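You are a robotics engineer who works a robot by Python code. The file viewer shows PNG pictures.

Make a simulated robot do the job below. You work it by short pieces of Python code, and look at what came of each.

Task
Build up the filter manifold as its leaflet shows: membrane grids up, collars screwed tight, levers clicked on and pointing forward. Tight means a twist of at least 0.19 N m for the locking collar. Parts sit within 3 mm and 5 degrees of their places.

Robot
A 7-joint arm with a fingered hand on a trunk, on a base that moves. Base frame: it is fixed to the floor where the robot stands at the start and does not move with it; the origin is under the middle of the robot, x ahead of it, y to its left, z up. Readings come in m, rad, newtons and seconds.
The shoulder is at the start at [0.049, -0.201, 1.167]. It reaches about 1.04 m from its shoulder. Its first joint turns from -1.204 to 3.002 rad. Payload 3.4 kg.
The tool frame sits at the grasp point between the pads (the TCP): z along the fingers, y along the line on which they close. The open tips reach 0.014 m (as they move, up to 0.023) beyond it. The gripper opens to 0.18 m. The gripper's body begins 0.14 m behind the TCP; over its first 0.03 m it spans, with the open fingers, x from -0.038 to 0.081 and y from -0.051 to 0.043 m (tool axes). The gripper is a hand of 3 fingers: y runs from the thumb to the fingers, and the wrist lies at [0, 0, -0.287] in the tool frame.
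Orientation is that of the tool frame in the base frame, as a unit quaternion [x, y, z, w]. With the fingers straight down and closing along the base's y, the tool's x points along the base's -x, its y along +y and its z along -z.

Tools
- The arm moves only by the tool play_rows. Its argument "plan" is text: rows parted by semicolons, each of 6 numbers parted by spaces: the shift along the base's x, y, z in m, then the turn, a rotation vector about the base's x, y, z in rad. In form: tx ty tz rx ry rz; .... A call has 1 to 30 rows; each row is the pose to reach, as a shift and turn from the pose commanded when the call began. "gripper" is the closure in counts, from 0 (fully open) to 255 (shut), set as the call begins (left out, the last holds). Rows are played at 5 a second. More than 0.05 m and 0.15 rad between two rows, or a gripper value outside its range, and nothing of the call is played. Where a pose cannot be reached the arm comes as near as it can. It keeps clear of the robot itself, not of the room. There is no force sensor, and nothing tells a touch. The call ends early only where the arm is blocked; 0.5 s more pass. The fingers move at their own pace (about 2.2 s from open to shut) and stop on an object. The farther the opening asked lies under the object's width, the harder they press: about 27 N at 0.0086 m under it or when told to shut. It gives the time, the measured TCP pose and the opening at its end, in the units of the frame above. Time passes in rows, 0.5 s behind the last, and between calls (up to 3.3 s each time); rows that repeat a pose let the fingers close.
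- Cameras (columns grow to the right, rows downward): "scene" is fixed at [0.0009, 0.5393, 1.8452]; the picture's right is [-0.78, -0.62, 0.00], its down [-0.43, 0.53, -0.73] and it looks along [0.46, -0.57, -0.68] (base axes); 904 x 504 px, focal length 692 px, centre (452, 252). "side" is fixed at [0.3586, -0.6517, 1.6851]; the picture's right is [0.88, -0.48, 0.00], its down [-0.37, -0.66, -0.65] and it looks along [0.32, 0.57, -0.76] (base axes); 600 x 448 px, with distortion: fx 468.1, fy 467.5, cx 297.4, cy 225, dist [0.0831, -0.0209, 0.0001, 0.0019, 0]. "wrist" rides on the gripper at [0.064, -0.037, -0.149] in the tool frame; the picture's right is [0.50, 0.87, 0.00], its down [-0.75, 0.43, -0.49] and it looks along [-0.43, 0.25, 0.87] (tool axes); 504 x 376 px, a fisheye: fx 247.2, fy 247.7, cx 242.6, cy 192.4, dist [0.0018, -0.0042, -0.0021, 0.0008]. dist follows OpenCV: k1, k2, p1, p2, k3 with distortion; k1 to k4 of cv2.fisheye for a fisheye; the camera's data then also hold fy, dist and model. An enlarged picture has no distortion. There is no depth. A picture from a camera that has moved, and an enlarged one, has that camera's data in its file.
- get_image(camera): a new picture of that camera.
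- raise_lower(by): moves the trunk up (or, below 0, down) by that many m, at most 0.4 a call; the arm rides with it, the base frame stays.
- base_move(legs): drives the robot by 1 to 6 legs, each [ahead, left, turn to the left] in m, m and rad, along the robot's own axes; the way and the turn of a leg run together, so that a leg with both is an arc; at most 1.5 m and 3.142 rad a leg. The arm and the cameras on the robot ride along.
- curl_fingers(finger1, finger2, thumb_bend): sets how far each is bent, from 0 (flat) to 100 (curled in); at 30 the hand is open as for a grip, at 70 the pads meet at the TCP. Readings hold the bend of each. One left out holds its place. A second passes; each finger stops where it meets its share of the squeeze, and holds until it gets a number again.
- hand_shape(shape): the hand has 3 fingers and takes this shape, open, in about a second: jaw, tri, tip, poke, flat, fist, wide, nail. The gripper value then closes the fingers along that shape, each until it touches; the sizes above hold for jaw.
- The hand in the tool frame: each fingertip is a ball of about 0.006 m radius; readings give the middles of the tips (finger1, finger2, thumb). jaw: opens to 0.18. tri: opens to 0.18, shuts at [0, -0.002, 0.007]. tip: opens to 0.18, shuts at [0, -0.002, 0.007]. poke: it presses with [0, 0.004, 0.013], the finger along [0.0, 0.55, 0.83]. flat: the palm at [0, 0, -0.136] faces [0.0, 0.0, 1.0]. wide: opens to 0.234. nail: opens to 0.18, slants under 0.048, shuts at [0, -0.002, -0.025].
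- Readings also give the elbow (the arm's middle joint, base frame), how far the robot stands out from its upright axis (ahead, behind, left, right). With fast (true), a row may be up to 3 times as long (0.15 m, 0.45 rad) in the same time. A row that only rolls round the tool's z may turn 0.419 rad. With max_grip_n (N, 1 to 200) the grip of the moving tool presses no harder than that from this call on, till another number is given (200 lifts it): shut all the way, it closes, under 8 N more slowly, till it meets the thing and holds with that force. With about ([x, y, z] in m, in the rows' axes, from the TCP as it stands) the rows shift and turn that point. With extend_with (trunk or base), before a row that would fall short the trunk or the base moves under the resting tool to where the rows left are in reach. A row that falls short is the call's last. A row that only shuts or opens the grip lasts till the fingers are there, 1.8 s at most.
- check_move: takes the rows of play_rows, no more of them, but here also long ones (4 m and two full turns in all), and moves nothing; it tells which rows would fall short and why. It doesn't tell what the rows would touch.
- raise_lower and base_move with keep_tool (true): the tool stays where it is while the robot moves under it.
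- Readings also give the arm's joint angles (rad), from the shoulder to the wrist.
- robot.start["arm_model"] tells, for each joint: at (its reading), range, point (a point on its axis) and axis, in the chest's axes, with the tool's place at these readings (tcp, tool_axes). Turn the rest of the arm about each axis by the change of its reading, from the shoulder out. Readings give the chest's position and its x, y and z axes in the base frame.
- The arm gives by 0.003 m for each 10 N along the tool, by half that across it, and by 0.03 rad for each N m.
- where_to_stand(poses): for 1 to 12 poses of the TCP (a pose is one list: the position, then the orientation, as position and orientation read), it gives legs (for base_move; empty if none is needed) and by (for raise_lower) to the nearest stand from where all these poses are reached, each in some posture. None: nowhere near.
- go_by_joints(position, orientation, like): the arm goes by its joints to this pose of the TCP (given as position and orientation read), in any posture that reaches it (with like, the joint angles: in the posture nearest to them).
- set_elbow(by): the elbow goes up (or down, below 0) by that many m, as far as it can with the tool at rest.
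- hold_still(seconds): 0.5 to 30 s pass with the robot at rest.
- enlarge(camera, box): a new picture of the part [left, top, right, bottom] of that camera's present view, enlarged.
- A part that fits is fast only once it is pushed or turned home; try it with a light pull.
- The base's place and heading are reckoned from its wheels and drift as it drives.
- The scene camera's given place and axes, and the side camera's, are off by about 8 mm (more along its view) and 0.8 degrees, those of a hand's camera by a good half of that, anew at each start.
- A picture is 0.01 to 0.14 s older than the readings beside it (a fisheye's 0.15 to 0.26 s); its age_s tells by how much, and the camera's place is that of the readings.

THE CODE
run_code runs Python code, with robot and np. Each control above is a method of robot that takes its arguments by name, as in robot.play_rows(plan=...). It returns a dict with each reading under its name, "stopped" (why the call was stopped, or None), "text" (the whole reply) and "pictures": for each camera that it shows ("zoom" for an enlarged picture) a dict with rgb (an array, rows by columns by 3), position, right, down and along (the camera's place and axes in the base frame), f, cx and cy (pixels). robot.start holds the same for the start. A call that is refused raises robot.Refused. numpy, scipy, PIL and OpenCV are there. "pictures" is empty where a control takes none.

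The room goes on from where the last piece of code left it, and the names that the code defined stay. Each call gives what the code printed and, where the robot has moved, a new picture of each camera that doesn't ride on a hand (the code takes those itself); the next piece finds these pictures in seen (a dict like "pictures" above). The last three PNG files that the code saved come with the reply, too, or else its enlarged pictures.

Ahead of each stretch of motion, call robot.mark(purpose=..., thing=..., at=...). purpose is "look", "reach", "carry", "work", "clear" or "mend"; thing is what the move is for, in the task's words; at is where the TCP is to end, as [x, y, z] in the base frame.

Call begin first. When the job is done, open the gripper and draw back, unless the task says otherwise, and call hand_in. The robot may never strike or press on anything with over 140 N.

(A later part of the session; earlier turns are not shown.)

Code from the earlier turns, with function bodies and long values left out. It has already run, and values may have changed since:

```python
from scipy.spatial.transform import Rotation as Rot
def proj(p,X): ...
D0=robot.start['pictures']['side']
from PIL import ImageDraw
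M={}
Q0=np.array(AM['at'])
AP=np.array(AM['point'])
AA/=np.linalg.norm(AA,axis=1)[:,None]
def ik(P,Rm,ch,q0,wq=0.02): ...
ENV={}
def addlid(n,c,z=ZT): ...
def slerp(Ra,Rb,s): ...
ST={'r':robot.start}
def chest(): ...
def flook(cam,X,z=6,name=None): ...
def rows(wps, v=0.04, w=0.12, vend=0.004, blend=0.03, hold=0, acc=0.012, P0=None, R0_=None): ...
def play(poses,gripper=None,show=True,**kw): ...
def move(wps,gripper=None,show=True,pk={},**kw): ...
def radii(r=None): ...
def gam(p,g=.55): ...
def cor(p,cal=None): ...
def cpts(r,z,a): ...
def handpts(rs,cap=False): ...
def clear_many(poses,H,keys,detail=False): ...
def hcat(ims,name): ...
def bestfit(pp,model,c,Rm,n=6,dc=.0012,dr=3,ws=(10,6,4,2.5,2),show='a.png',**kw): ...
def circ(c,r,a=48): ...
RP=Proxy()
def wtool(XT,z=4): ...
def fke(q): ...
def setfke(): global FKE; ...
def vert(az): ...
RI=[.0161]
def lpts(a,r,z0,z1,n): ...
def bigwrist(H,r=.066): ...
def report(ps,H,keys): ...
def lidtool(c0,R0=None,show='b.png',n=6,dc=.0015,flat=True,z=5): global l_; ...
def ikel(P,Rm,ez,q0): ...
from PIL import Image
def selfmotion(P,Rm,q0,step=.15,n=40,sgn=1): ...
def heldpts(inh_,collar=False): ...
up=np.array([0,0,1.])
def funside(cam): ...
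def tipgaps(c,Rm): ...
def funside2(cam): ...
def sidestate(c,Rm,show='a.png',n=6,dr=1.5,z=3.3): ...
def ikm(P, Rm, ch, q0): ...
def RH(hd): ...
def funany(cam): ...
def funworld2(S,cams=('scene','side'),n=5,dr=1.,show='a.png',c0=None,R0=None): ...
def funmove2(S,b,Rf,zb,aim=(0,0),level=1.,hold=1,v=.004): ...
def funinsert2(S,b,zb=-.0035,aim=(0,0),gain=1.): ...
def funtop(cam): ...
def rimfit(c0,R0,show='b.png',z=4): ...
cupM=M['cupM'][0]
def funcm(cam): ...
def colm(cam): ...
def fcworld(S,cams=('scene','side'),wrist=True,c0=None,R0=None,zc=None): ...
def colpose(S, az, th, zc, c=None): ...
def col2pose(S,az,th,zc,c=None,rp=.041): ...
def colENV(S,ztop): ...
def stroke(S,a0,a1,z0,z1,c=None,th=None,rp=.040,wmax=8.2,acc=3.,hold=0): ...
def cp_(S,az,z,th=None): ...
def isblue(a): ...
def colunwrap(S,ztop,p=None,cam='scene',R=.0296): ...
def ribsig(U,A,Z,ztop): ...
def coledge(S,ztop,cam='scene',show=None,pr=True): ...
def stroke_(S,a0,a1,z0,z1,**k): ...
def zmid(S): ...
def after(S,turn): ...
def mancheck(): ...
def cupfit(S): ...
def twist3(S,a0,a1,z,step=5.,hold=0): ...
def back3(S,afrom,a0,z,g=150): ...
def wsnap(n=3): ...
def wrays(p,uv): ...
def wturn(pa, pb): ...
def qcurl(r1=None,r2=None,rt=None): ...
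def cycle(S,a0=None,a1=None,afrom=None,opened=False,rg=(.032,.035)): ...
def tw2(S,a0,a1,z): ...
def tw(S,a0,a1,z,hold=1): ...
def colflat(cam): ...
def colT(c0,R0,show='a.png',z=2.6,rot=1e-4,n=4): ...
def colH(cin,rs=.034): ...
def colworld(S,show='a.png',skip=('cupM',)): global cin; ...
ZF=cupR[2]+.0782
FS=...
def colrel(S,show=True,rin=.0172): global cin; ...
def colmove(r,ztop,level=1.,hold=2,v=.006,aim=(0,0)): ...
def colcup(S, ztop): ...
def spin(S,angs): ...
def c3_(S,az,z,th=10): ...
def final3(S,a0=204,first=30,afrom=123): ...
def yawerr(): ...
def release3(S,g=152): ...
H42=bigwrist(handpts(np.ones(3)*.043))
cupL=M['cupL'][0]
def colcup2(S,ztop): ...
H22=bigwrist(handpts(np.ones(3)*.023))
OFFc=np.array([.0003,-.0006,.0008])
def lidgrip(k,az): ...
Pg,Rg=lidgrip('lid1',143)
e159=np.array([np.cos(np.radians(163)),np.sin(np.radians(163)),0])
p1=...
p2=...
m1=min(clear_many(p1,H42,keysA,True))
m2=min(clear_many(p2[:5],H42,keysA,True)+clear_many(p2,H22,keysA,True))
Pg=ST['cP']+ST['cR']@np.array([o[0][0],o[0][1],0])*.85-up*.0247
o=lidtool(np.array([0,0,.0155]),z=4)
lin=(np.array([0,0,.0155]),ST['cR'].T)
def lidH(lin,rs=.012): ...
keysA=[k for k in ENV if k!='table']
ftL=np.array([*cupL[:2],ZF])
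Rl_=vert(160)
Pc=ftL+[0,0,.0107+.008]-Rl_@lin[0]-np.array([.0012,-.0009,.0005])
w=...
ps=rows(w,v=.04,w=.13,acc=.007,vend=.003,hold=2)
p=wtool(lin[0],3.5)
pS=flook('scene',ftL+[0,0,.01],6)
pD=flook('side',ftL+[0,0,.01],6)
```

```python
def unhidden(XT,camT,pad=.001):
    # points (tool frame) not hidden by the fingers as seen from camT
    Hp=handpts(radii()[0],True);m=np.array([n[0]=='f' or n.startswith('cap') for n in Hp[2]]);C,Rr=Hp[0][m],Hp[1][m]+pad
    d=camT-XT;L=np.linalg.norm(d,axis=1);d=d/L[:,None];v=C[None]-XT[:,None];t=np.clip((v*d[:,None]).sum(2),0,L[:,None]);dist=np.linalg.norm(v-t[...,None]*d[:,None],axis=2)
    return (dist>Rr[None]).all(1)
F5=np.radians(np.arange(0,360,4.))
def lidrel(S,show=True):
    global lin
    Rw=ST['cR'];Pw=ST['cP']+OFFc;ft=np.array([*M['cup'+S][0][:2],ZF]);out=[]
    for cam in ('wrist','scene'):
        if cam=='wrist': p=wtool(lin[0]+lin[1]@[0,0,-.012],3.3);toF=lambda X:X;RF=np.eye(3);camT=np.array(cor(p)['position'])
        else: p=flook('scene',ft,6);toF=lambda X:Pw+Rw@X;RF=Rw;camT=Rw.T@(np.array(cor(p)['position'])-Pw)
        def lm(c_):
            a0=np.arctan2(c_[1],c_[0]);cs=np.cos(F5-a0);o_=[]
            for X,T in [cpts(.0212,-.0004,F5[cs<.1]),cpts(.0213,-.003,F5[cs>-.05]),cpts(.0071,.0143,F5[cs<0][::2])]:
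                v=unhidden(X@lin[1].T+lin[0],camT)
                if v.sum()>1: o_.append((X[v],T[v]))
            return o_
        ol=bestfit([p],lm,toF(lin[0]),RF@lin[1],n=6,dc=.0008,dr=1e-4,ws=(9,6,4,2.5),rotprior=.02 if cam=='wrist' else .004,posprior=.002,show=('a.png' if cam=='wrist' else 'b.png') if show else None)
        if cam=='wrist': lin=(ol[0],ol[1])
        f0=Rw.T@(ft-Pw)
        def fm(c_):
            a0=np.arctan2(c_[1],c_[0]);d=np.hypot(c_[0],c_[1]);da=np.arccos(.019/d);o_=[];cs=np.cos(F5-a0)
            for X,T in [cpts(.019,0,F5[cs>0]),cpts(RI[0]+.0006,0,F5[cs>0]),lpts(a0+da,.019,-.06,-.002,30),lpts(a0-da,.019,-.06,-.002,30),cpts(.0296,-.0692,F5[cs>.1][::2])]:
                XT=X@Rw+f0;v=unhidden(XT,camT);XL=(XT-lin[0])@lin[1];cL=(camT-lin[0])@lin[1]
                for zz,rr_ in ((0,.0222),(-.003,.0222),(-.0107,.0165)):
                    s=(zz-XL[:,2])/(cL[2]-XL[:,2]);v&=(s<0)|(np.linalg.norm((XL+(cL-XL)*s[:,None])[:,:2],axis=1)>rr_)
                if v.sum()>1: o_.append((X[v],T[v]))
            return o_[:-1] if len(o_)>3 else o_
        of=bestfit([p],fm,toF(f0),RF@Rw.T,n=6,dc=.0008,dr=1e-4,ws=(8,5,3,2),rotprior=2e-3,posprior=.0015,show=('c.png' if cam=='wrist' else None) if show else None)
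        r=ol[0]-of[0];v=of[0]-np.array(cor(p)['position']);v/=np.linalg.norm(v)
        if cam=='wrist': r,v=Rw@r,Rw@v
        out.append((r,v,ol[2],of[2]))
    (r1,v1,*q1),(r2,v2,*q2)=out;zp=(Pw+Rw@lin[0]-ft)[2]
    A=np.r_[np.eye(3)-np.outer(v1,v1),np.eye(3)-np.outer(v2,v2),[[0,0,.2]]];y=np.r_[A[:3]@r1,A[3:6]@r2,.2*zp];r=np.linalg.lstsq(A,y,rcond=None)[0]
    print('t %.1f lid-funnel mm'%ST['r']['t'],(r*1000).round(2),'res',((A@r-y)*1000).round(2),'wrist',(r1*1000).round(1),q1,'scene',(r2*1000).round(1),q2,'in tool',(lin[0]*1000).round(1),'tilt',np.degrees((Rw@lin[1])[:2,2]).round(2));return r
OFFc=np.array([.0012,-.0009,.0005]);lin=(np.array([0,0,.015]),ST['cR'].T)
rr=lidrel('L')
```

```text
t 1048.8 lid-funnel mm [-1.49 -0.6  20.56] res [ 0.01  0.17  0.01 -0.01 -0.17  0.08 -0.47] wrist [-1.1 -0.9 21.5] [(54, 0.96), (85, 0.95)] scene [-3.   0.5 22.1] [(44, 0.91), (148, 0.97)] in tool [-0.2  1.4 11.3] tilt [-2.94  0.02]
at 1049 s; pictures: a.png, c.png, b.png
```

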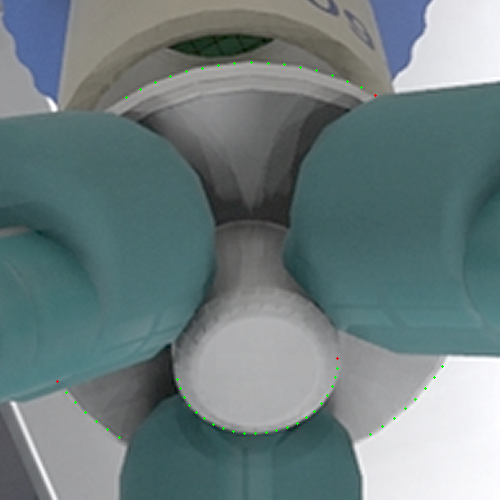

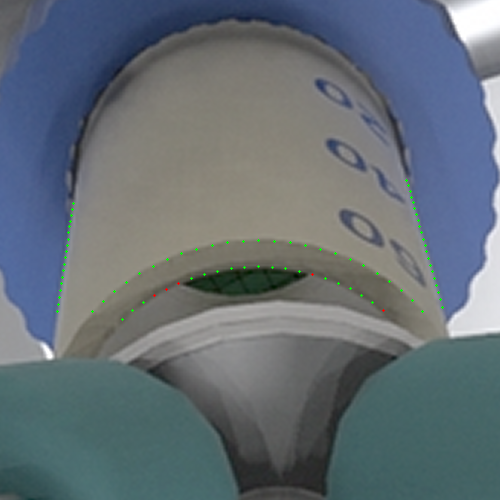

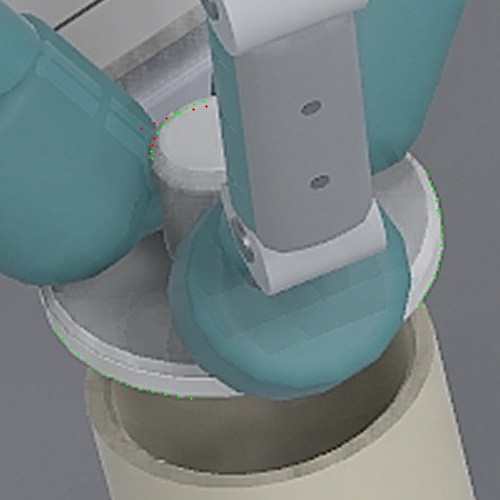

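```python
for k in ('lid2','lid3'):
    c=M[k][0];pp=[flook(x,c,6) for x in ('scene','side')]
    def km(c_):
        a0=np.arctan2(c_[1],c_[0]);cs=np.cos(F5-a0);return [cpts(.0071,0,F5[cs<0][::2])]
    ok_=bestfit(pp,km,c+[0,0,.0143],np.eye(3),n=5,dc=.0005,dr=1e-4,ws=(6,4,2.5,2),rotprior=1e-4,posprior=.002,show='a.png')
    def pm(c_):
        a0=np.arctan2(c_[1],c_[0]);cs=np.cos(F5-a0);return [cpts(.0212,-.0004,F5[(cs<.1)&(cs>-.8)]),cpts(.0213,-.003,F5[cs>-.05])]
    op=bestfit(pp,pm,c,np.eye(3),n=5,dc=.0005,dr=1e-4,ws=(6,4,2.5,2),rotprior=1e-4,posprior=.002,show='b.png')
    print(k,'knob',((ok_[0]-c)*1000).round(2),ok_[2],'plate',((op[0]-c)*1000).round(2),op[2])
```

```text
lid2 knob [-0.46 -0.13 15.02] (41, 0.73) plate [-0.   -0.02  2.77] (128, 0.82)
lid3 knob [-0.27 -0.09 14.67] (45, 0.87) plate [-0.07  0.08  0.09] (137, 0.88)
at 1049 s; pictures: a.png, b.png
```

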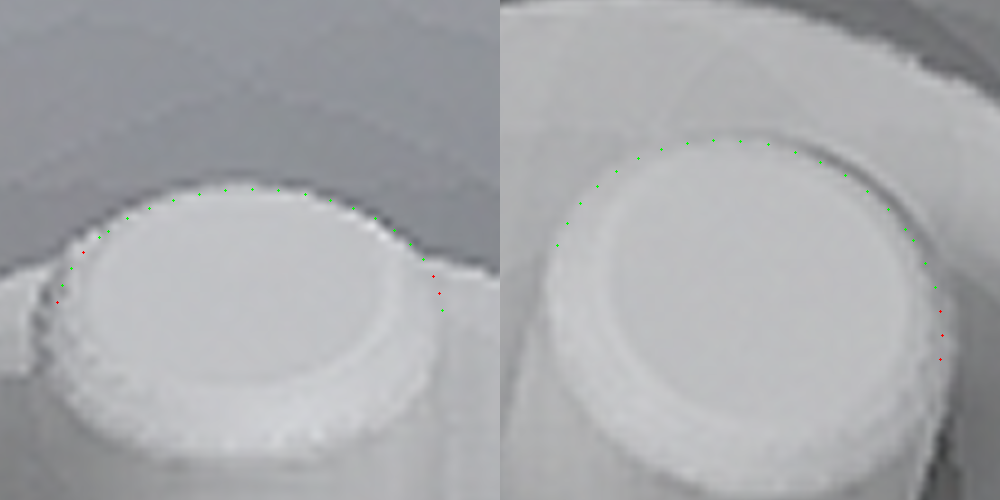

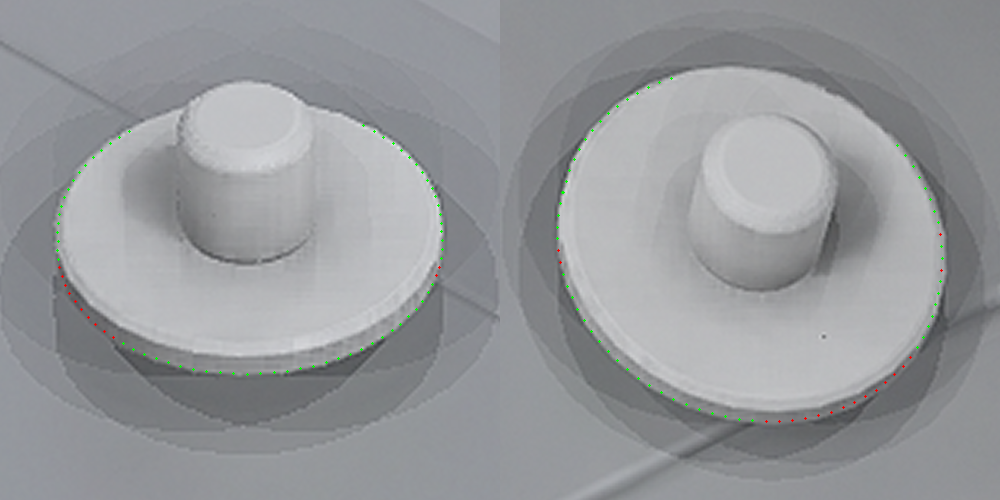

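```python
def lidrel(S,show=True):
    global lin
    Rw=ST['cR'];Pw=ST['cP']+OFFc;ft=np.array([*M['cup'+S][0][:2],ZF]);out=[]
    for cam in ('wrist','scene'):
        if cam=='wrist': p=wtool(lin[0]+lin[1]@[0,0,-.012],3.3);toF=lambda X:X;RF=np.eye(3);camT=np.array(cor(p)['position'])
        else: p=flook('scene',ft,6);toF=lambda X:Pw+Rw@X;RF=Rw;camT=Rw.T@(np.array(cor(p)['position'])-Pw)
        def lm(c_):
            a0=np.arctan2(c_[1],c_[0]);cs=np.cos(F5-a0);o_=[]
            for X,T in [cpts(.0212,-.0004,F5[cs<.1]),cpts(.0213,-.003,F5[cs>-.05]),cpts(.0073,.0146,F5[cs<0][::2])]:
                v=unhidden(X@lin[1].T+lin[0],camT)
                if v.sum()>1: o_.append((X[v],T[v]))
            return o_
        ol=bestfit([p],lm,toF(lin[0]),RF@lin[1],n=6,dc=.0008,dr=1e-4,ws=(9,6,4,2.5),rotprior=.004,posprior=.002,show=('a.png' if cam=='wrist' else 'b.png') if show else None)
        if cam=='wrist': lin=(ol[0],ol[1])
        f0=Rw.T@(ft-Pw)
        def fm(c_):
            a0=np.arctan2(c_[1],c_[0]);d=np.hypot(c_[0],c_[1]);da=np.arccos(.019/d);o_=[];cs=np.cos(F5-a0)
            for X,T in [cpts(.019,0,F5[cs>0]),cpts(RI[0]+.0006,0,F5[cs>0]),lpts(a0+da,.019,-.06,-.002,30),lpts(a0-da,.019,-.06,-.002,30)]:
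                XT=X@Rw+f0;v=unhidden(XT,camT);XL=(XT-lin[0])@lin[1];cL=(camT-lin[0])@lin[1]
                for zz,rr_ in ((0,.0222),(-.003,.0222),(-.0107,.0165)):
                    s=(zz-XL[:,2])/(cL[2]-XL[:,2]);v&=(s<0)|(np.linalg.norm((XL+(cL-XL)*s[:,None])[:,:2],axis=1)>rr_)
                if v.sum()>1: o_.append((X[v],T[v]))
            return o_
        of=bestfit([p],fm,toF(f0),RF@Rw.T,n=6,dc=.0008,dr=1e-4,ws=(8,5,3,2),rotprior=2e-3,posprior=.0015,show=('c.png' if cam=='wrist' else None) if show else None)
        r=ol[0]-of[0];v=of[0]-np.array(cor(p)['position']);v/=np.linalg.norm(v)
        if cam=='wrist': r,v=Rw@r,Rw@v
        out.append((r,v,ol[2],of[2]))
    (r1,v1,*q1),(r2,v2,*q2)=out;zp=(Pw+Rw@lin[0]-ft)[2]
    A=np.r_[np.eye(3)-np.outer(v1,v1),np.eye(3)-np.outer(v2,v2),[[0,0,.1]]];y=np.r_[A[:3]@r1,A[3:6]@r2,.1*zp];r=np.linalg.lstsq(A,y,rcond=None)[0]
    print('t %.1f lid-funnel mm'%ST['r']['t'],(r*1000).round(2),'res',((A@r-y)*1000).round(2),'wrist',(r1*1000).round(1),q1,'scene',(r2*1000).round(1),q2,'in tool',(lin[0]*1000).round(1),'tilt',np.degrees((Rw@lin[1])[:2,2]).round(2));return r
lin=(np.array([0,.001,.013]),ST['cR'].T);rr=lidrel('L',show=False)
move([(ST['cP']-rr+up*.0125,ST['cR'])],v=.004,acc=.003,vend=.002,hold=2)
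rr=lidrel('L')
```

```text
t 1048.8 lid-funnel mm [-1.7  -0.58 20.23] res [ 0.08  0.18 -0.01 -0.08 -0.18  0.03 -0.14] wrist [-1.8 -0.8 20.2] [(51, 1.0), (86, 0.93)] scene [-1.7 -0.4 20.3] [(45, 0.8), (148, 0.97)] in tool [-0.8  1.8 12.6] tilt [-0.53 -0.13]
t 1050.0 stop None P [0.7392 0.0804 1.0566] open 0.0117 bend [68.0, 68.0, 68.0] q [2.12, -0.06, -1.92, 0.83, -1.0, 1.61, 0.13] | err mm [ 2.5 -2.4  1.1] deg [ 0.15  0.05 -0.07]
t 1050.0 lid-funnel mm [ 0.96 -0.09 11.89] res [ 0.01  0.06  0.   -0.01 -0.06  0.02 -0.21] wrist [ 0.5 -0.  11. ] [(50, 1.0), (44, 1.0)] scene [-0.9  1.1 14. ] [(46, 0.87), (124, 0.96)] in tool [-0.7  1.8 12.4] tilt [-0.97 -0.24]
at 1050 s; pictures: scene, side, a.png, c.png, b.png
```

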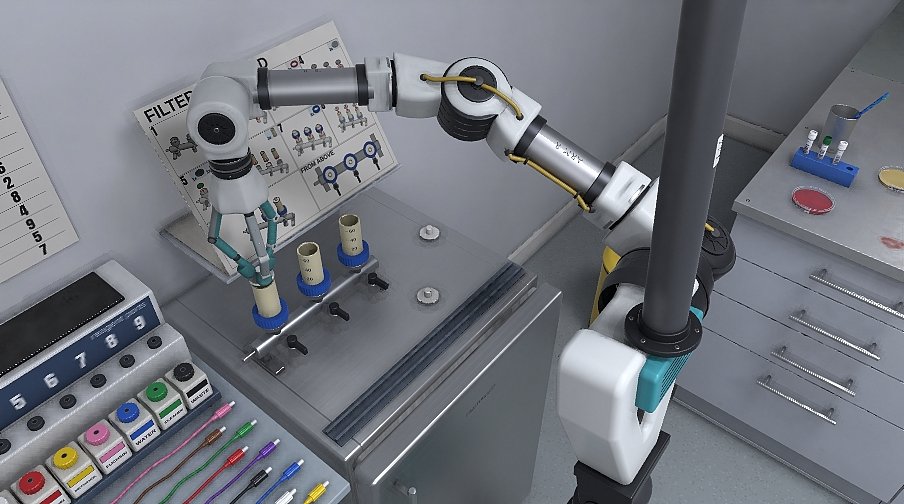

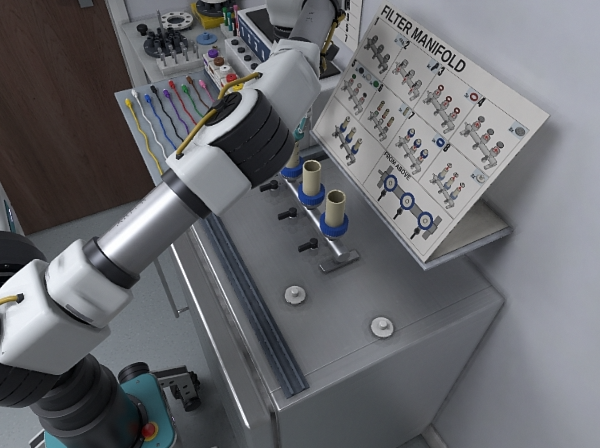

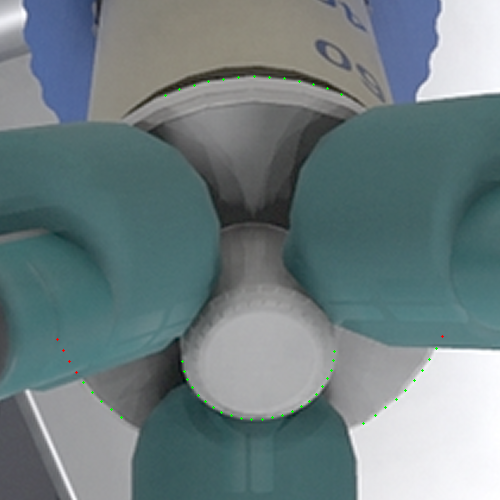

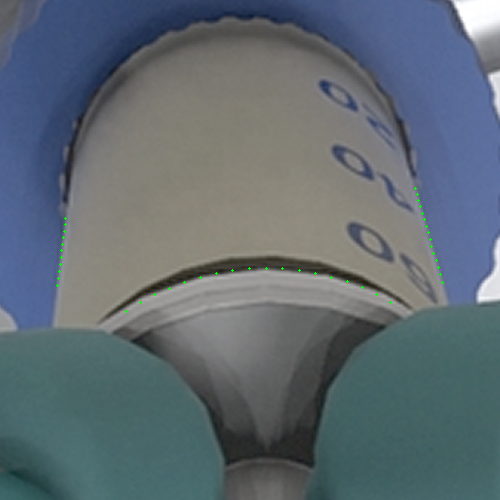

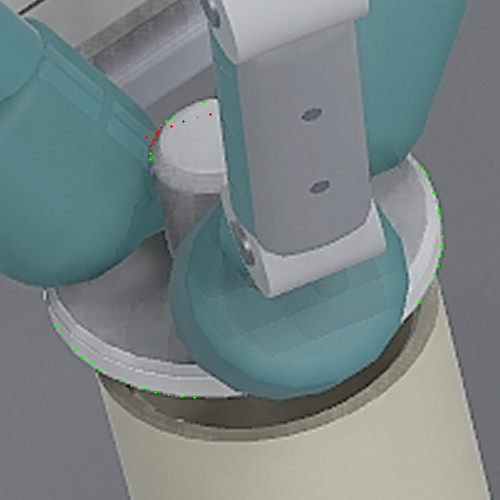

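```python
P0=ST['cP']-np.array([.0003,0,0])
play([(P0-up*z,ST['cR']) for z in (.001,.002,.0035,.0055,.0075,.009,.0097,.0097,.0097)]);print(radii())
def lidscene(S,ztop=.003,show='b.png',cams=('scene',),hide=True):
    ft=np.array([*M['cup'+S][0][:2],ZF]);Rw=ST['cR'];Pw=ST['cP']+OFFc;pp=[flook(k,ft,6) for k in cams];c=ft+up*ztop
    def lm(c_):
        a0=np.arctan2(c_[1],c_[0]);cs=np.cos(F5-a0);o_=[];camT=Rw.T@(c+c_-Pw)
        for X,T in [cpts(.0212,-.0004,F5[(cs<.1)&(cs>-.8)]),cpts(.0213,-.003,F5[cs>-.05]),cpts(.0073,.0146,F5[cs<0][::2])]:
            v=unhidden((X+c-Pw)@Rw,camT) if hide else np.ones(len(X),bool)
            if v.sum()>1: o_.append((X[v],T[v]))
        return o_
    o=bestfit(pp,lm,c,np.eye(3),n=6,dc=.0008,dr=1e-4,ws=(8,5,3,2.5),rotprior=.03 if len(cams)>1 else .003,posprior=.002,show=show)
    def fm(c_):
        a0=np.arctan2(c_[1],c_[0]);return [lpts(a0+np.pi/2,.019,-.06,-.008,30),lpts(a0-np.pi/2,.019,-.06,-.008,30)]
    d=o[0]-ft;v=np.array(cor(pp[0])['position'])-ft
    print('t %.1f lid %s top vs rim centre'%(ST['r']['t'],S),(d*1000).round(2),'on the axis side at z=%.1f:'%(ztop*1000),((d-v*(d[2]-ztop)/v[2])*1000).round(2),'tilt',np.degrees(o[1][:2,2]).round(2),o[2]);return o
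lidscene('L')
p=wtool(lin[0],3.5);Image.fromarray(gam(p,.8)).save('/tmp/a.png')
```

```text
t 1051.9 stop None P [0.74   0.0813 1.0469] open 0.0114 bend [68.0, 68.0, 68.0] q [2.11, -0.05, -1.92, 0.85, -1.01, 1.6, 0.14] | err mm [ 3.6 -1.5  1.1] deg [ 0.15  0.05 -0.07]
(array([0.0117, 0.0124, 0.0104]), array([0.0066, 0.0059, 0.0078]))
t 1051.9 lid L top vs rim centre [-1.59  1.32  4.2 ] on the axis side at z=3.0: [-0.52  0.66  3.  ] tilt [0.02 0.01] (44, 0.93)
at 1052 s; pictures: scene, side, b.png, a.png
```

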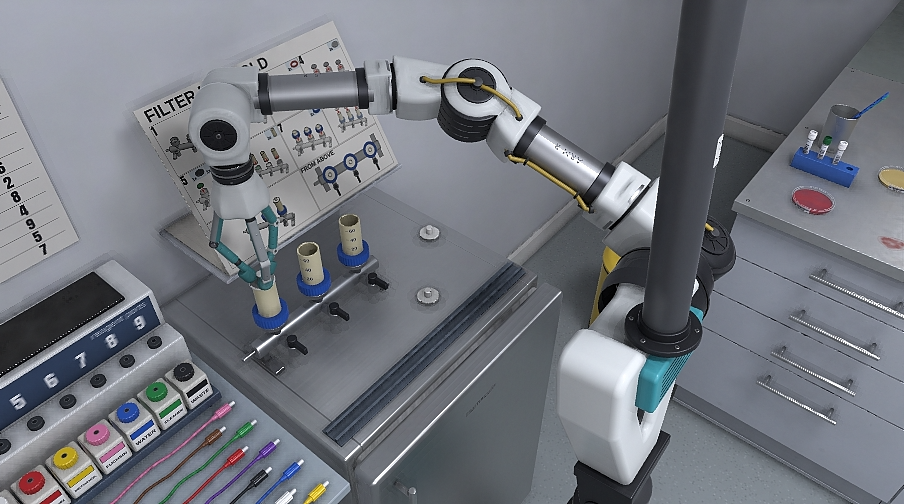

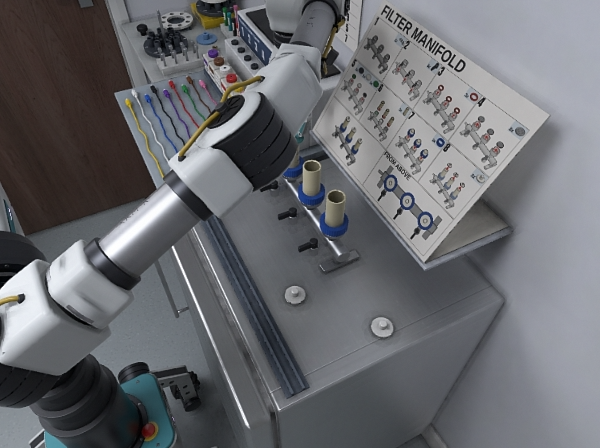

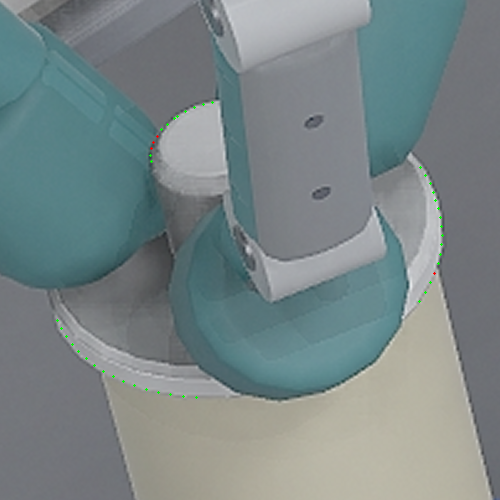

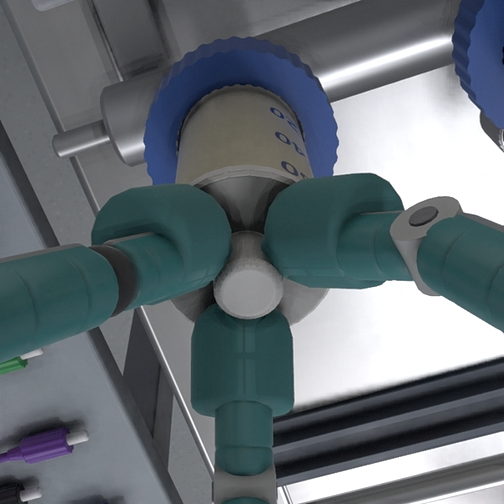

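```python
def lidENV(S):
    c=np.array([*M['cup'+S][0][:2],ZF]);addlid('lid'+S,c,ZF-.0077)
lidENV('L');keysA=[k for k in ENV if k!='table']
RP.mark(purpose='clear',thing='lid on funnel L',at=[float(v) for v in ST['cP']+up*.02])
play([(ST['cP'],ST['cR'])],gripper=210);print(radii())
OFFc=np.array([.0008,-.001,.0005]);Pg,Rg=lidgrip('lid2',152)
RP.mark(purpose='reach',thing='second lid, by its knob',at=[float(v) for v in Pg])
w=[(ST['cP']+up*.03,ST['cR']),(np.array([.665,.03,1.075]),vert(158)),(Pg+up*.11+[0,.02,0],Rg),(Pg+up*.025,Rg)]
ps=rows(w,v=.045,acc=.011,hold=2);report(ps,H22,keysA);m=min(clear_many(ps[1:],H22,keysA,True));print(m)
if m[0]>4:
    play(ps)
    o=lidtool(ST['cR'].T@(M['lid2'][0]-ST['cP']-OFFc),z=4,show='a.png')
    lidscene('L',hide=False)
```

```text
t 1053.5 stop None P [0.7392 0.081  1.0458] open 0.0327 bend [62.0, 63.0, 63.0] q [2.1, -0.05, -1.92, 0.84, -1.01, 1.6, 0.14] | err mm [ 2.8 -1.8  0. ] deg [ 0.15  0.05 -0.07]
(array([0.0232, 0.0227, 0.0232]), array([0.007 , 0.0067, 0.0071]))
lid2 17 f0c@13 | levR 27 f2b@13 | funL 14 f0c@0 | lidL 8 f0c@0 | 16 rows
(15.1, 'lidL', 'f2c')
t 1056.9 stop None P [ 0.6023 -0.1851  0.9017] open 0.0322 bend [63.0, 63.0, 63.0] q [2.15, 0.73, -2.1, 1.89, -1.3, 1.28, 0.47] | err mm [ 1.5 -2.8  0.8] deg [ 0.26 -0.01 -0.27]
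t 1056.9 lid in tool [-0.2 -1.1 40.3] (52, 0.83) tilt [-0.  0.] tips: height [33.7 33.6 33.5] radius [22.9 23.2 21.1]
t 1056.9 lid L top vs rim centre [-3.65  2.29  6.59] on the axis side at z=3.0: [-0.42  0.31  3.  ] tilt [-0.09  0.13] (94, 0.97)
at 1057 s; pictures: scene, side, a.png, b.png
```

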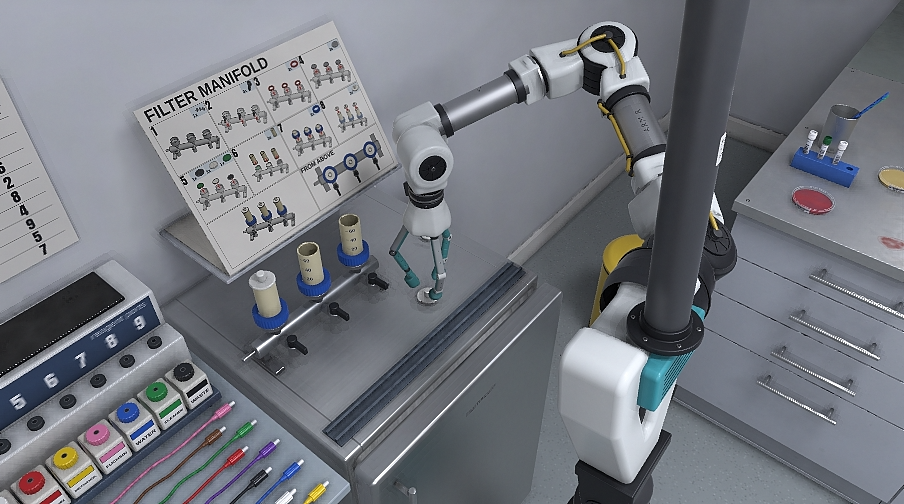

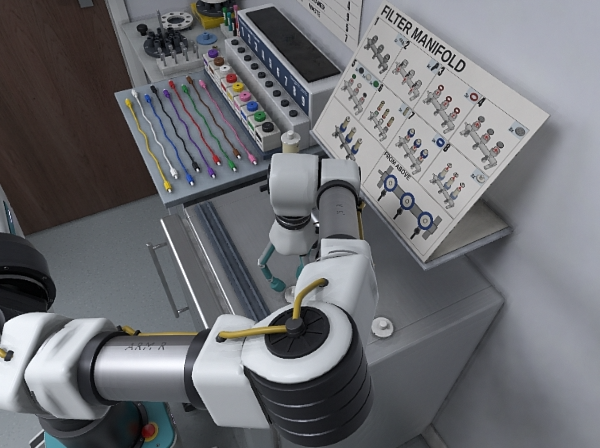

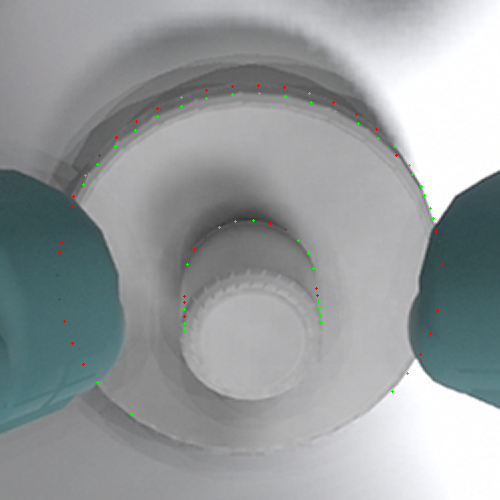

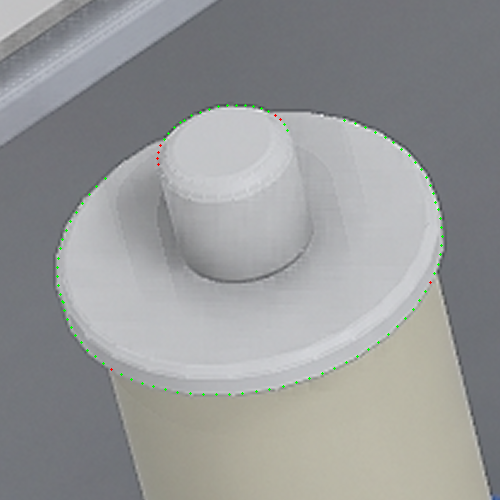

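```python
lidscene('L',hide=False,cams=('scene','side'),show=None)
Pg=ST['cP']+ST['cR']@np.array([o[0][0],o[0][1],0])*.85-up*.0238
play(rows([(Pg+up*.01,Rg),(Pg,Rg)],v=.01,acc=.005,vend=.003))
play([(Pg,Rg)],gripper=255,max_grip_n=10);print(radii())
lin=(np.array([0,.0005,.0145]),ST['cR'].T)
ENV.pop('lid2');keysA=[k for k in ENV if k!='table']
OFFc=np.array([.0005,-.0008,.0006])
ftM=np.array([*cupM[:2],ZF]);Rl_=vert(175);Pc=ftM+[-.0004,.0002,.0107+.006]-Rl_@lin[0]-OFFc
RP.mark(purpose='carry',thing='lid onto the funnel in cup M',at=[float(v) for v in Pc-up*.0137])
w=[(Pg+[0,0,.06],Rg),(np.array([.635,-.09,1.06]),vert(165)),(Pc+[-.025,-.012,.014],Rl_),(Pc,Rl_)]
ps=rows(w,v=.04,w=.13,acc=.007,vend=.003,hold=2);report(ps,lidH(lin),keysA)
m=min(clear_many(ps[1:],lidH(lin),[k for k in keysA if k!='table2'],True));print(m)
if m[0]>4 and .009<radii()[0].mean()<.014:
    play(ps);print(radii());rr=lidrel('M')
```

```text
t 1056.9 lid L top vs rim centre [-0.52  0.4   3.15] on the axis side at z=3.0: [-0.38  0.32  3.  ] tilt [-0.46 -0.05] (191, 0.95)
t 1058.1 stop None P [ 0.6037 -0.1831  0.8768] open 0.0322 bend [63.0, 63.0, 63.0] q [2.11, 0.72, -2.12, 1.89, -1.33, 1.25, 0.48] | err mm [ 2.2 -1.5 -0.3] deg [ 0.26 -0.01 -0.27]
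t 1059.5 stop None P [ 0.6038 -0.1831  0.8768] open 0.0119 bend [68.0, 68.0, 67.0] q [2.11, 0.72, -2.12, 1.89, -1.33, 1.25, 0.49] | err mm [ 2.3 -1.5 -0.3] deg [ 0.26 -0.01 -0.27]
(array([0.0109, 0.0118, 0.0109]), array([0.0069, 0.0064, 0.0074]))
levR 29 f2b@0 | table2 9 held@0 | funM 5 held@14 | 17 rows
(4.7, 'funM', 'held')
t 1063.0 stop None P [ 0.7345 -0.0184  1.06  ] open 0.0117 bend [68.0, 68.0, 67.0] q [2.14, 0.2, -1.89, 1.09, -1.07, 1.6, -0.13] | err mm [ 2.2 -1.1 -0.1] deg [-0.14 -0.07  0.35]
(array([0.0109, 0.0115, 0.0109]), array([0.0069, 0.0069, 0.0074]))
t 1063.0 lid-funnel mm [ 0.09  0.7  15.68] res [ 0.1   0.21 -0.04 -0.1  -0.21  0.06 -0.16] wrist [ 0.3  0.5 16.4] [(52, 0.98), (57, 1.0)] scene [-2.1  2.6 18.1] [(44, 0.91), (134, 0.99)] in tool [-0.3 -0.4 14. ] tilt [-0.25 -0.09]
at 1063 s; pictures: scene, side, a.png, c.png, b.png
```

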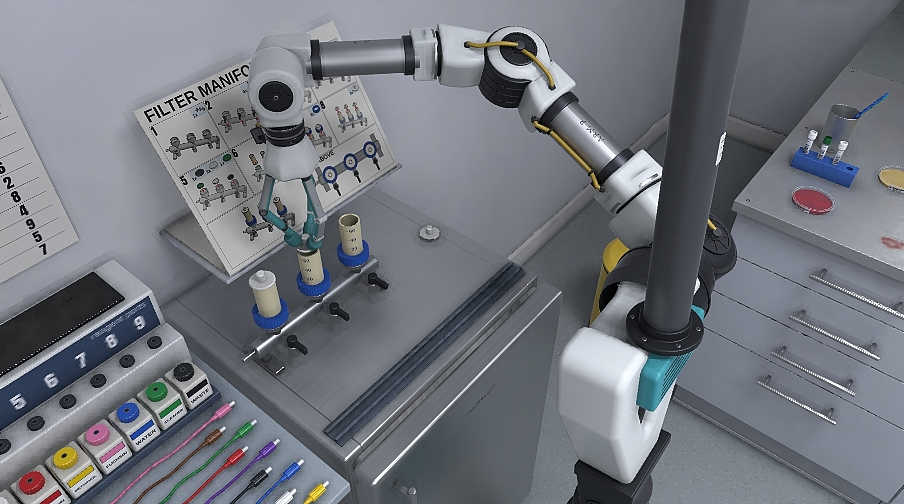

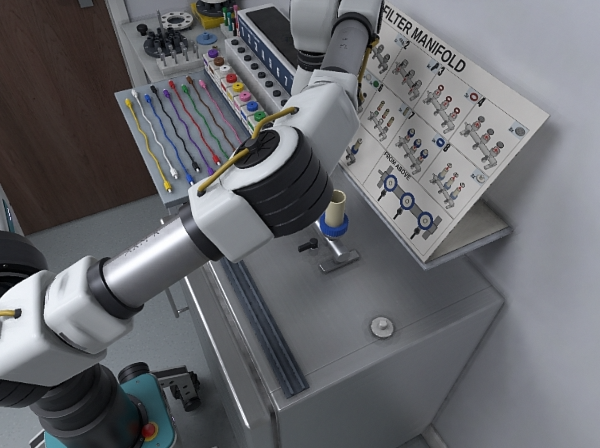

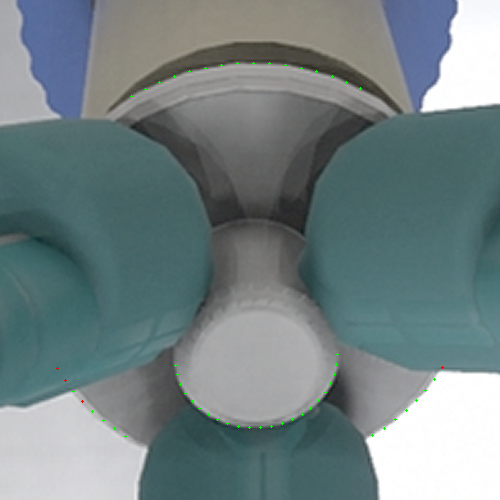

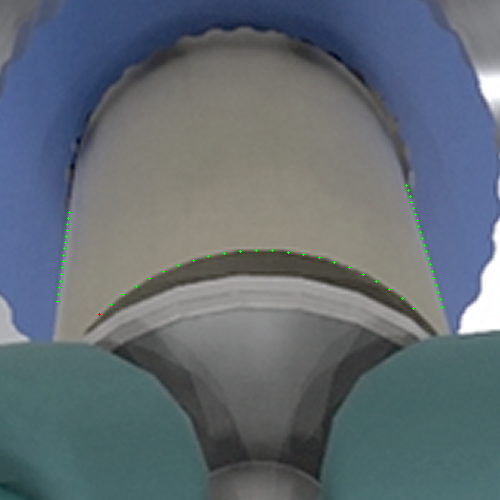

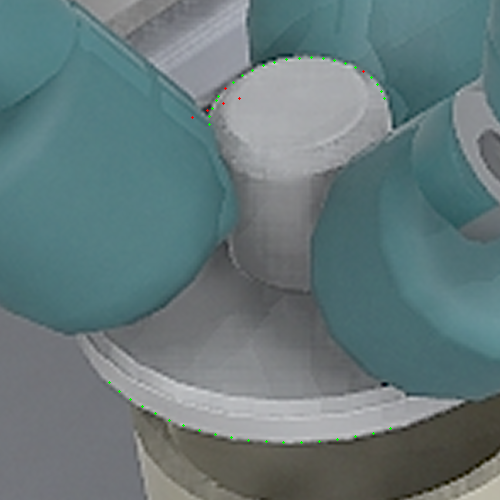

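```python
P0=ST['cP']-np.array([rr[0],rr[1]*.9,0]);D=rr[2]-.0028
play([(P0-up*z,ST['cR']) for z in (.0015,.0033,.005,.007,.0095,D-.001,D,D,D)]);print(radii())
lidscene('M');print((FS['M']-ftM)*1000)
```

```text
t 1064.9 stop None P [ 0.7331 -0.0185  1.0477] open 0.012 bend [68.0, 68.0, 67.0] q [2.13, 0.21, -1.9, 1.12, -1.08, 1.58, -0.12] | err mm [ 0.9 -0.6  0.5] deg [-0.14 -0.07  0.35]
(array([0.0109, 0.0115, 0.0126]), array([0.0069, 0.0069, 0.007 ]))
t 1064.9 lid M top vs rim centre [-0.24 -0.17  2.82] on the axis side at z=3.0: [-0.4  -0.05  3.  ] tilt [ 0.02 -0.04] (42, 1.0)
[-0.9252  0.5919  0.    ]
at 1065 s; pictures: scene, side, b.png
```

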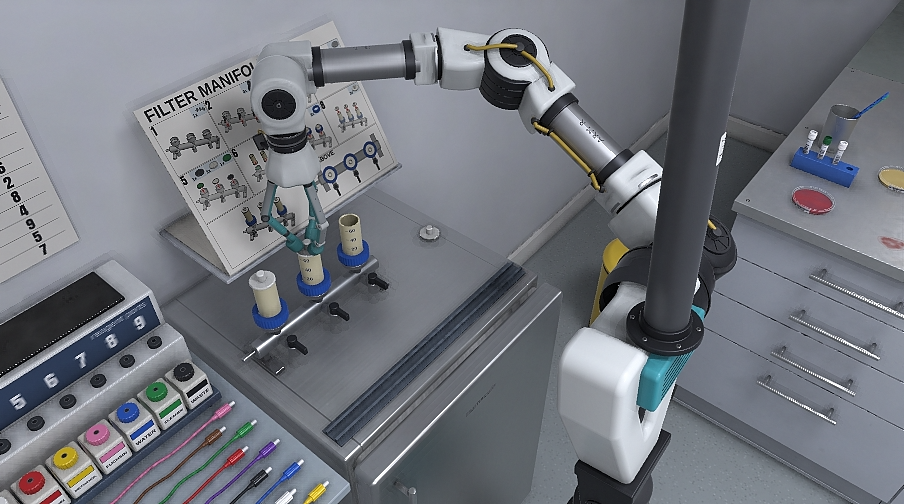

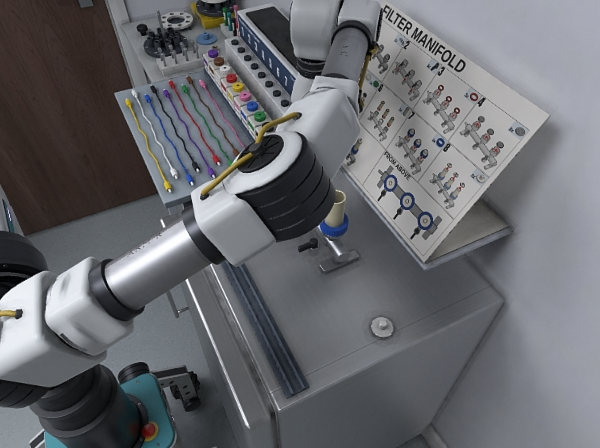

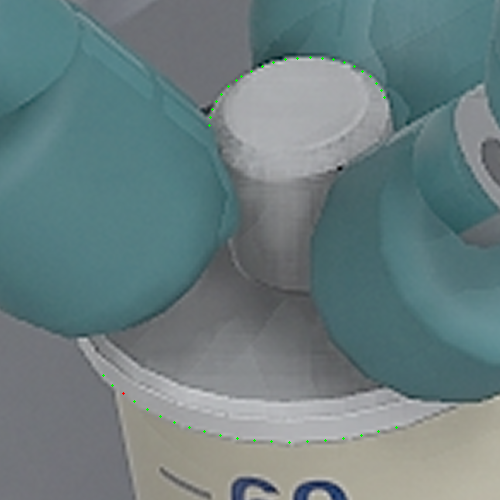

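```python
lidENV('M');keysA=[k for k in ENV if k!='table']
RP.mark(purpose='clear',thing='lid on funnel M',at=[float(v) for v in ST['cP']+up*.02])
play([(ST['cP'],ST['cR'])],gripper=210);print(radii())
OFFc=np.array([.0008,-.001,.0005])
def path3(az):
    Pg,Rg=lidgrip('lid3',az)
    w=[(ST['cP']+up*.03,ST['cR']),(np.array([.675,-.10,1.075]),vert(175+(az-175)*.3)),(np.array([.668,-.27,.985]),vert(az+(175-az)*.1)),(Pg+up*.045+[-.012,.002,0],Rg),(Pg+up*.025,Rg)]
    return rows(w,v=.045,w=.14,acc=.011,hold=2),Pg,Rg
for az in (80,86,92,98,158,162,166):
    ps,Pg,Rg=path3(az);print(az,end=': ');report(ps+[(Pg,Rg)],H22,[k for k in keysA if k not in('lid3','table2','funM','lidM')])
```

```text
t 1066.1 stop None P [ 0.7336 -0.0198  1.0482] open 0.0316 bend [63.0, 63.0, 63.0] q [2.13, 0.21, -1.9, 1.12, -1.08, 1.58, -0.12] | err mm [ 1.4 -1.9  1. ] deg [-0.14 -0.07  0.35]
(array([0.0216, 0.0222, 0.0222]), array([0.0087, 0.0073, 0.007 ]))
80: shelf 27 palm@21 | brR 19 f1a@18 | funR 20 f2c@7 | 22 rows
86: shelf 26 palm@20 | brR 21 f2b@11 | funR 19 f2c@6 | 21 rows
92: shelf 22 f2a@17 | leaflet 30 palm@20 | brR 21 f2b@11 | funR 19 f2c@6 | 21 rows
98: shelf 17 f2a@16 | leaflet 28 f2a@16 | brR 21 f2b@10 | funR 19 f2c@6 | 20 rows
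158: shelf 20 f2a@14 | leaflet 22 cam@17 | brR 14 f2a@11 | funR 20 f2c@5 | 18 rows
162: shelf 18 cam@17 | leaflet 16 cam@17 | brR 16 f2a@11 | funR 20 f2c@5 | 18 rows
166: shelf 16 cam@17 | leaflet 11 cam@17 | brR 16 f2a@13 | funR 21 f2c@5 | 18 rows
at 1066 s; pictures: scene, side
```

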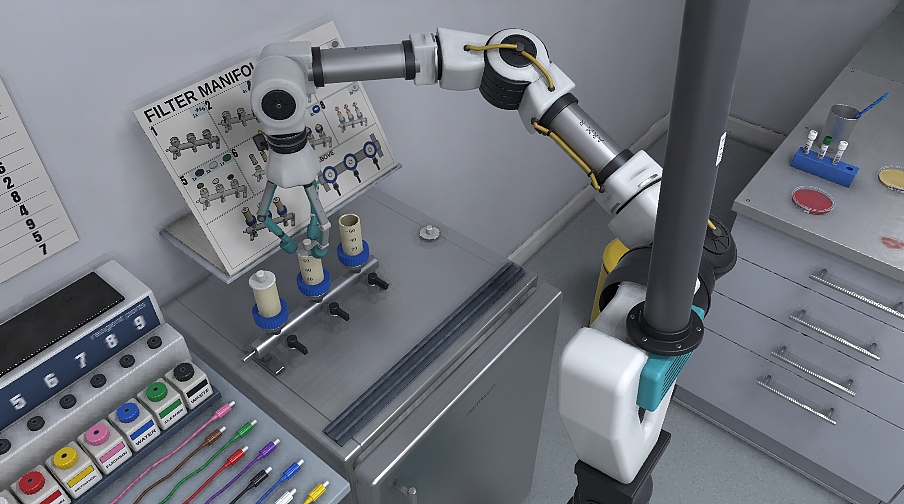

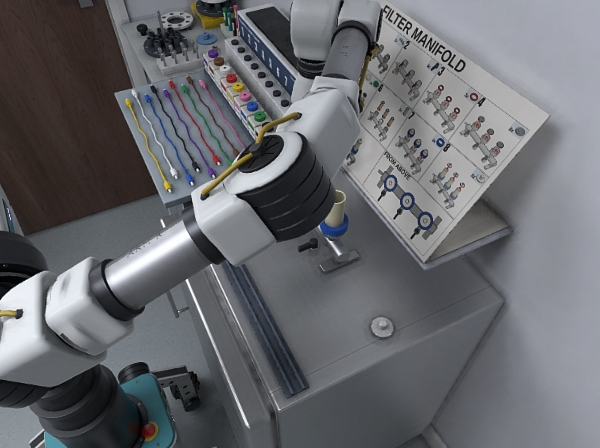

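```python
def armpts(q):
    ch=chest();Rm=np.eye(3);t=np.zeros(3);Ax=[];Pt=[]
    for i in range(7):
        Pt.append(Rm@AP[i]+t);Ax.append(Rm@AA[i]);Ri=Rot.from_rotvec(AA[i]*(q[i]-Q0[i])).as_matrix();t=t+Rm@(AP[i]-Ri@AP[i]);Rm=Rm@Ri
    Pt=np.array(Pt)@ch[1].T+ch[0]+FKE[0];Ax=np.array(Ax)@ch[1].T
    w=Pt[5];f=Pt[4]+Ax[4]*((w-Pt[4])@Ax[4]);u=(f-w)/np.linalg.norm(f-w)
    X=[w+u*s for s in (-.01,.03,.0665,.08)]+[f-Ax[4]*s for s in (.04,.08,.12,.18,.24)]
    return np.array(X),np.array([.055]*4+[.05]*5)
def armclear(ps,keys=('leaflet','shelf','wall')):
    setfke();q=np.array(ST['r']['joint angles']);out=[]
    for P_,R_ in ps:
        q,e=ik(P_-FKE[0],FKE[1].T@R_,chest(),q,.02);X,Rr=armpts(q);out.append(min((round(float((ENV[k](X)-Rr).min())*1000),k) for k in keys))
    return out,q
ps,Pg,Rg=path3(155)
print(armclear(ps+[(Pg,Rg)]))
X,Rr=armpts(np.array(ST['r']['joint angles']));print(X.round(3))
im=RP.get_image(camera='side')['pictures']['side'];im['cam']='side';I=Image.fromarray(im['rgb']).resize((1200,896));d=ImageDraw.Draw(I);q_=cor(D0)
for (u,v),r_,x in zip(proj(q_,X),Rr,X): s=r_/np.linalg.norm(x-q_['position'])*468*2;d.ellipse([2*u-s,2*v-s,2*u+s,2*v+s],outline=(255,0,0))
I.save('/tmp/a.png')
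```

```text
([(114, 'leaflet'), (124, 'leaflet'), (137, 'leaflet'), (154, 'leaflet'), (163, 'leaflet'), (156, 'leaflet'), (148, 'leaflet'), (141, 'leaflet'), (133, 'leaflet'), (118, 'leaflet'), (104, 'leaflet'), (96, 'leaflet'), (88, 'leaflet'), (81, 'leaflet'), (78, 'leaflet'), (78, 'leaflet'), (78, 'leaflet'), (67, 'leaflet')], array([ 2.016 ,  0.8746, -2.0891,  1.4917, -1.3311,  1.3441, -0.0707]))
[[ 0.726 -0.011  1.335]
 [ 0.756 -0.037  1.336]
 [ 0.783 -0.062  1.336]
 [ 0.793 -0.071  1.336]
 [ 0.756 -0.091  1.336]
 [ 0.729 -0.121  1.335]
 [ 0.703 -0.151  1.335]
 [ 0.663 -0.196  1.335]
 [ 0.623 -0.24   1.335]]
at 1066 s; pictures: a.png
```

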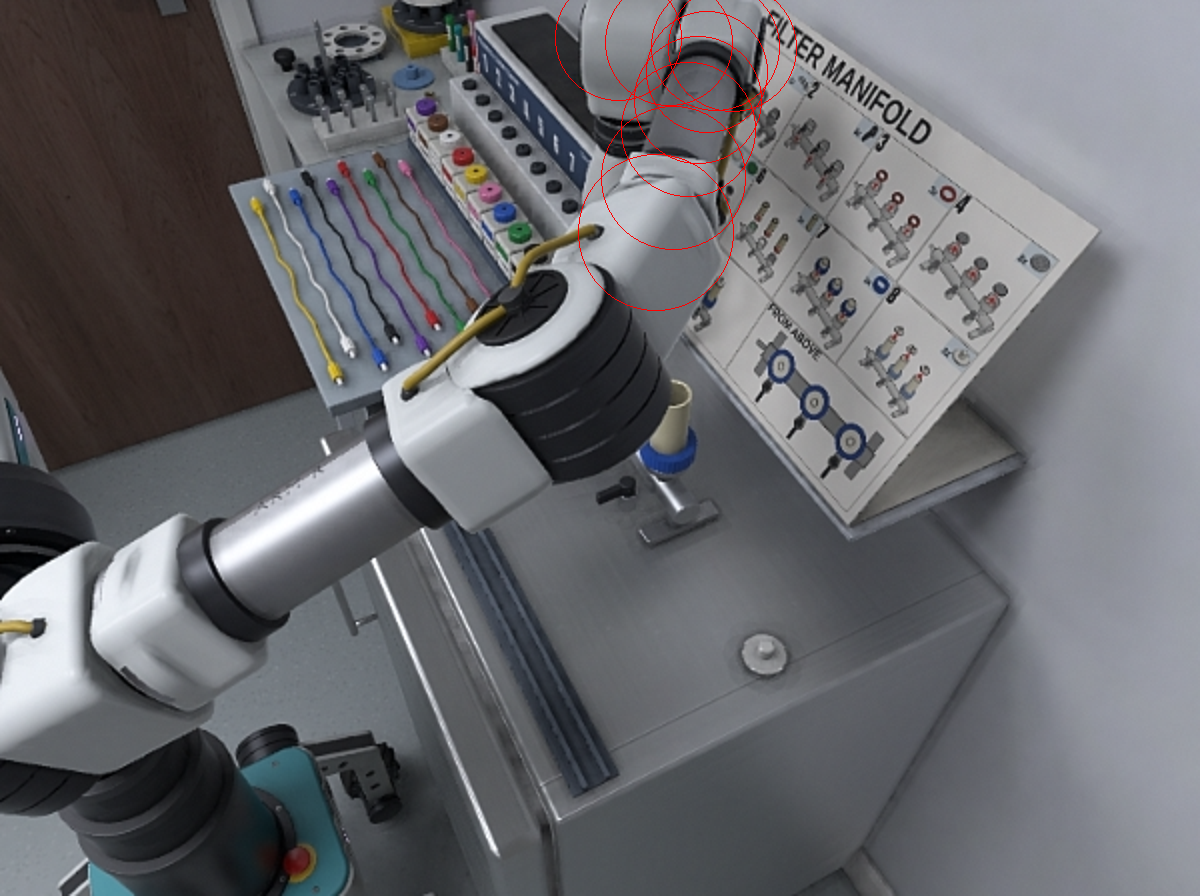

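```python
RP.mark(purpose='reach',thing='third lid, by its knob',at=[float(v) for v in Pg])
report(ps,H22,keysA)
play(ps)
o=lidtool(ST['cR'].T@(M['lid3'][0]-ST['cP']-OFFc),z=4,show='a.png')
lidscene('M',hide=False,cams=('scene','side'))
```

```text
shelf 18 f2a@14 | leaflet 25 f2a@14 | lid3 17 f0c@14 | brR 14 f2a@11 | funR 20 f2c@5 | funM 14 f0c@0 | lidM 9 f0c@0 | 17 rows
t 1069.6 stop None P [ 0.7179 -0.3292  0.9022] open 0.0319 bend [63.0, 63.0, 63.0] q [2.06, 0.87, -2.08, 1.48, -1.31, 1.4, -0.09] | err mm [ 2.6 -0.4  1.4] deg [0.01 0.26 0.21]
t 1069.6 lid in tool [ 0.4 -1.9 39. ] (59, 0.8) tilt [-0. -0.] tips: height [30.3 31.7 32. ] radius [22.4 23.6 20.3]
t 1069.6 lid M top vs rim centre [-0.41  0.12  3.11] on the axis side at z=3.0: [-0.31  0.04  3.  ] tilt [-0.53 -0.14] (189, 0.96)
at 1070 s; pictures: scene, side, a.png, b.png
```

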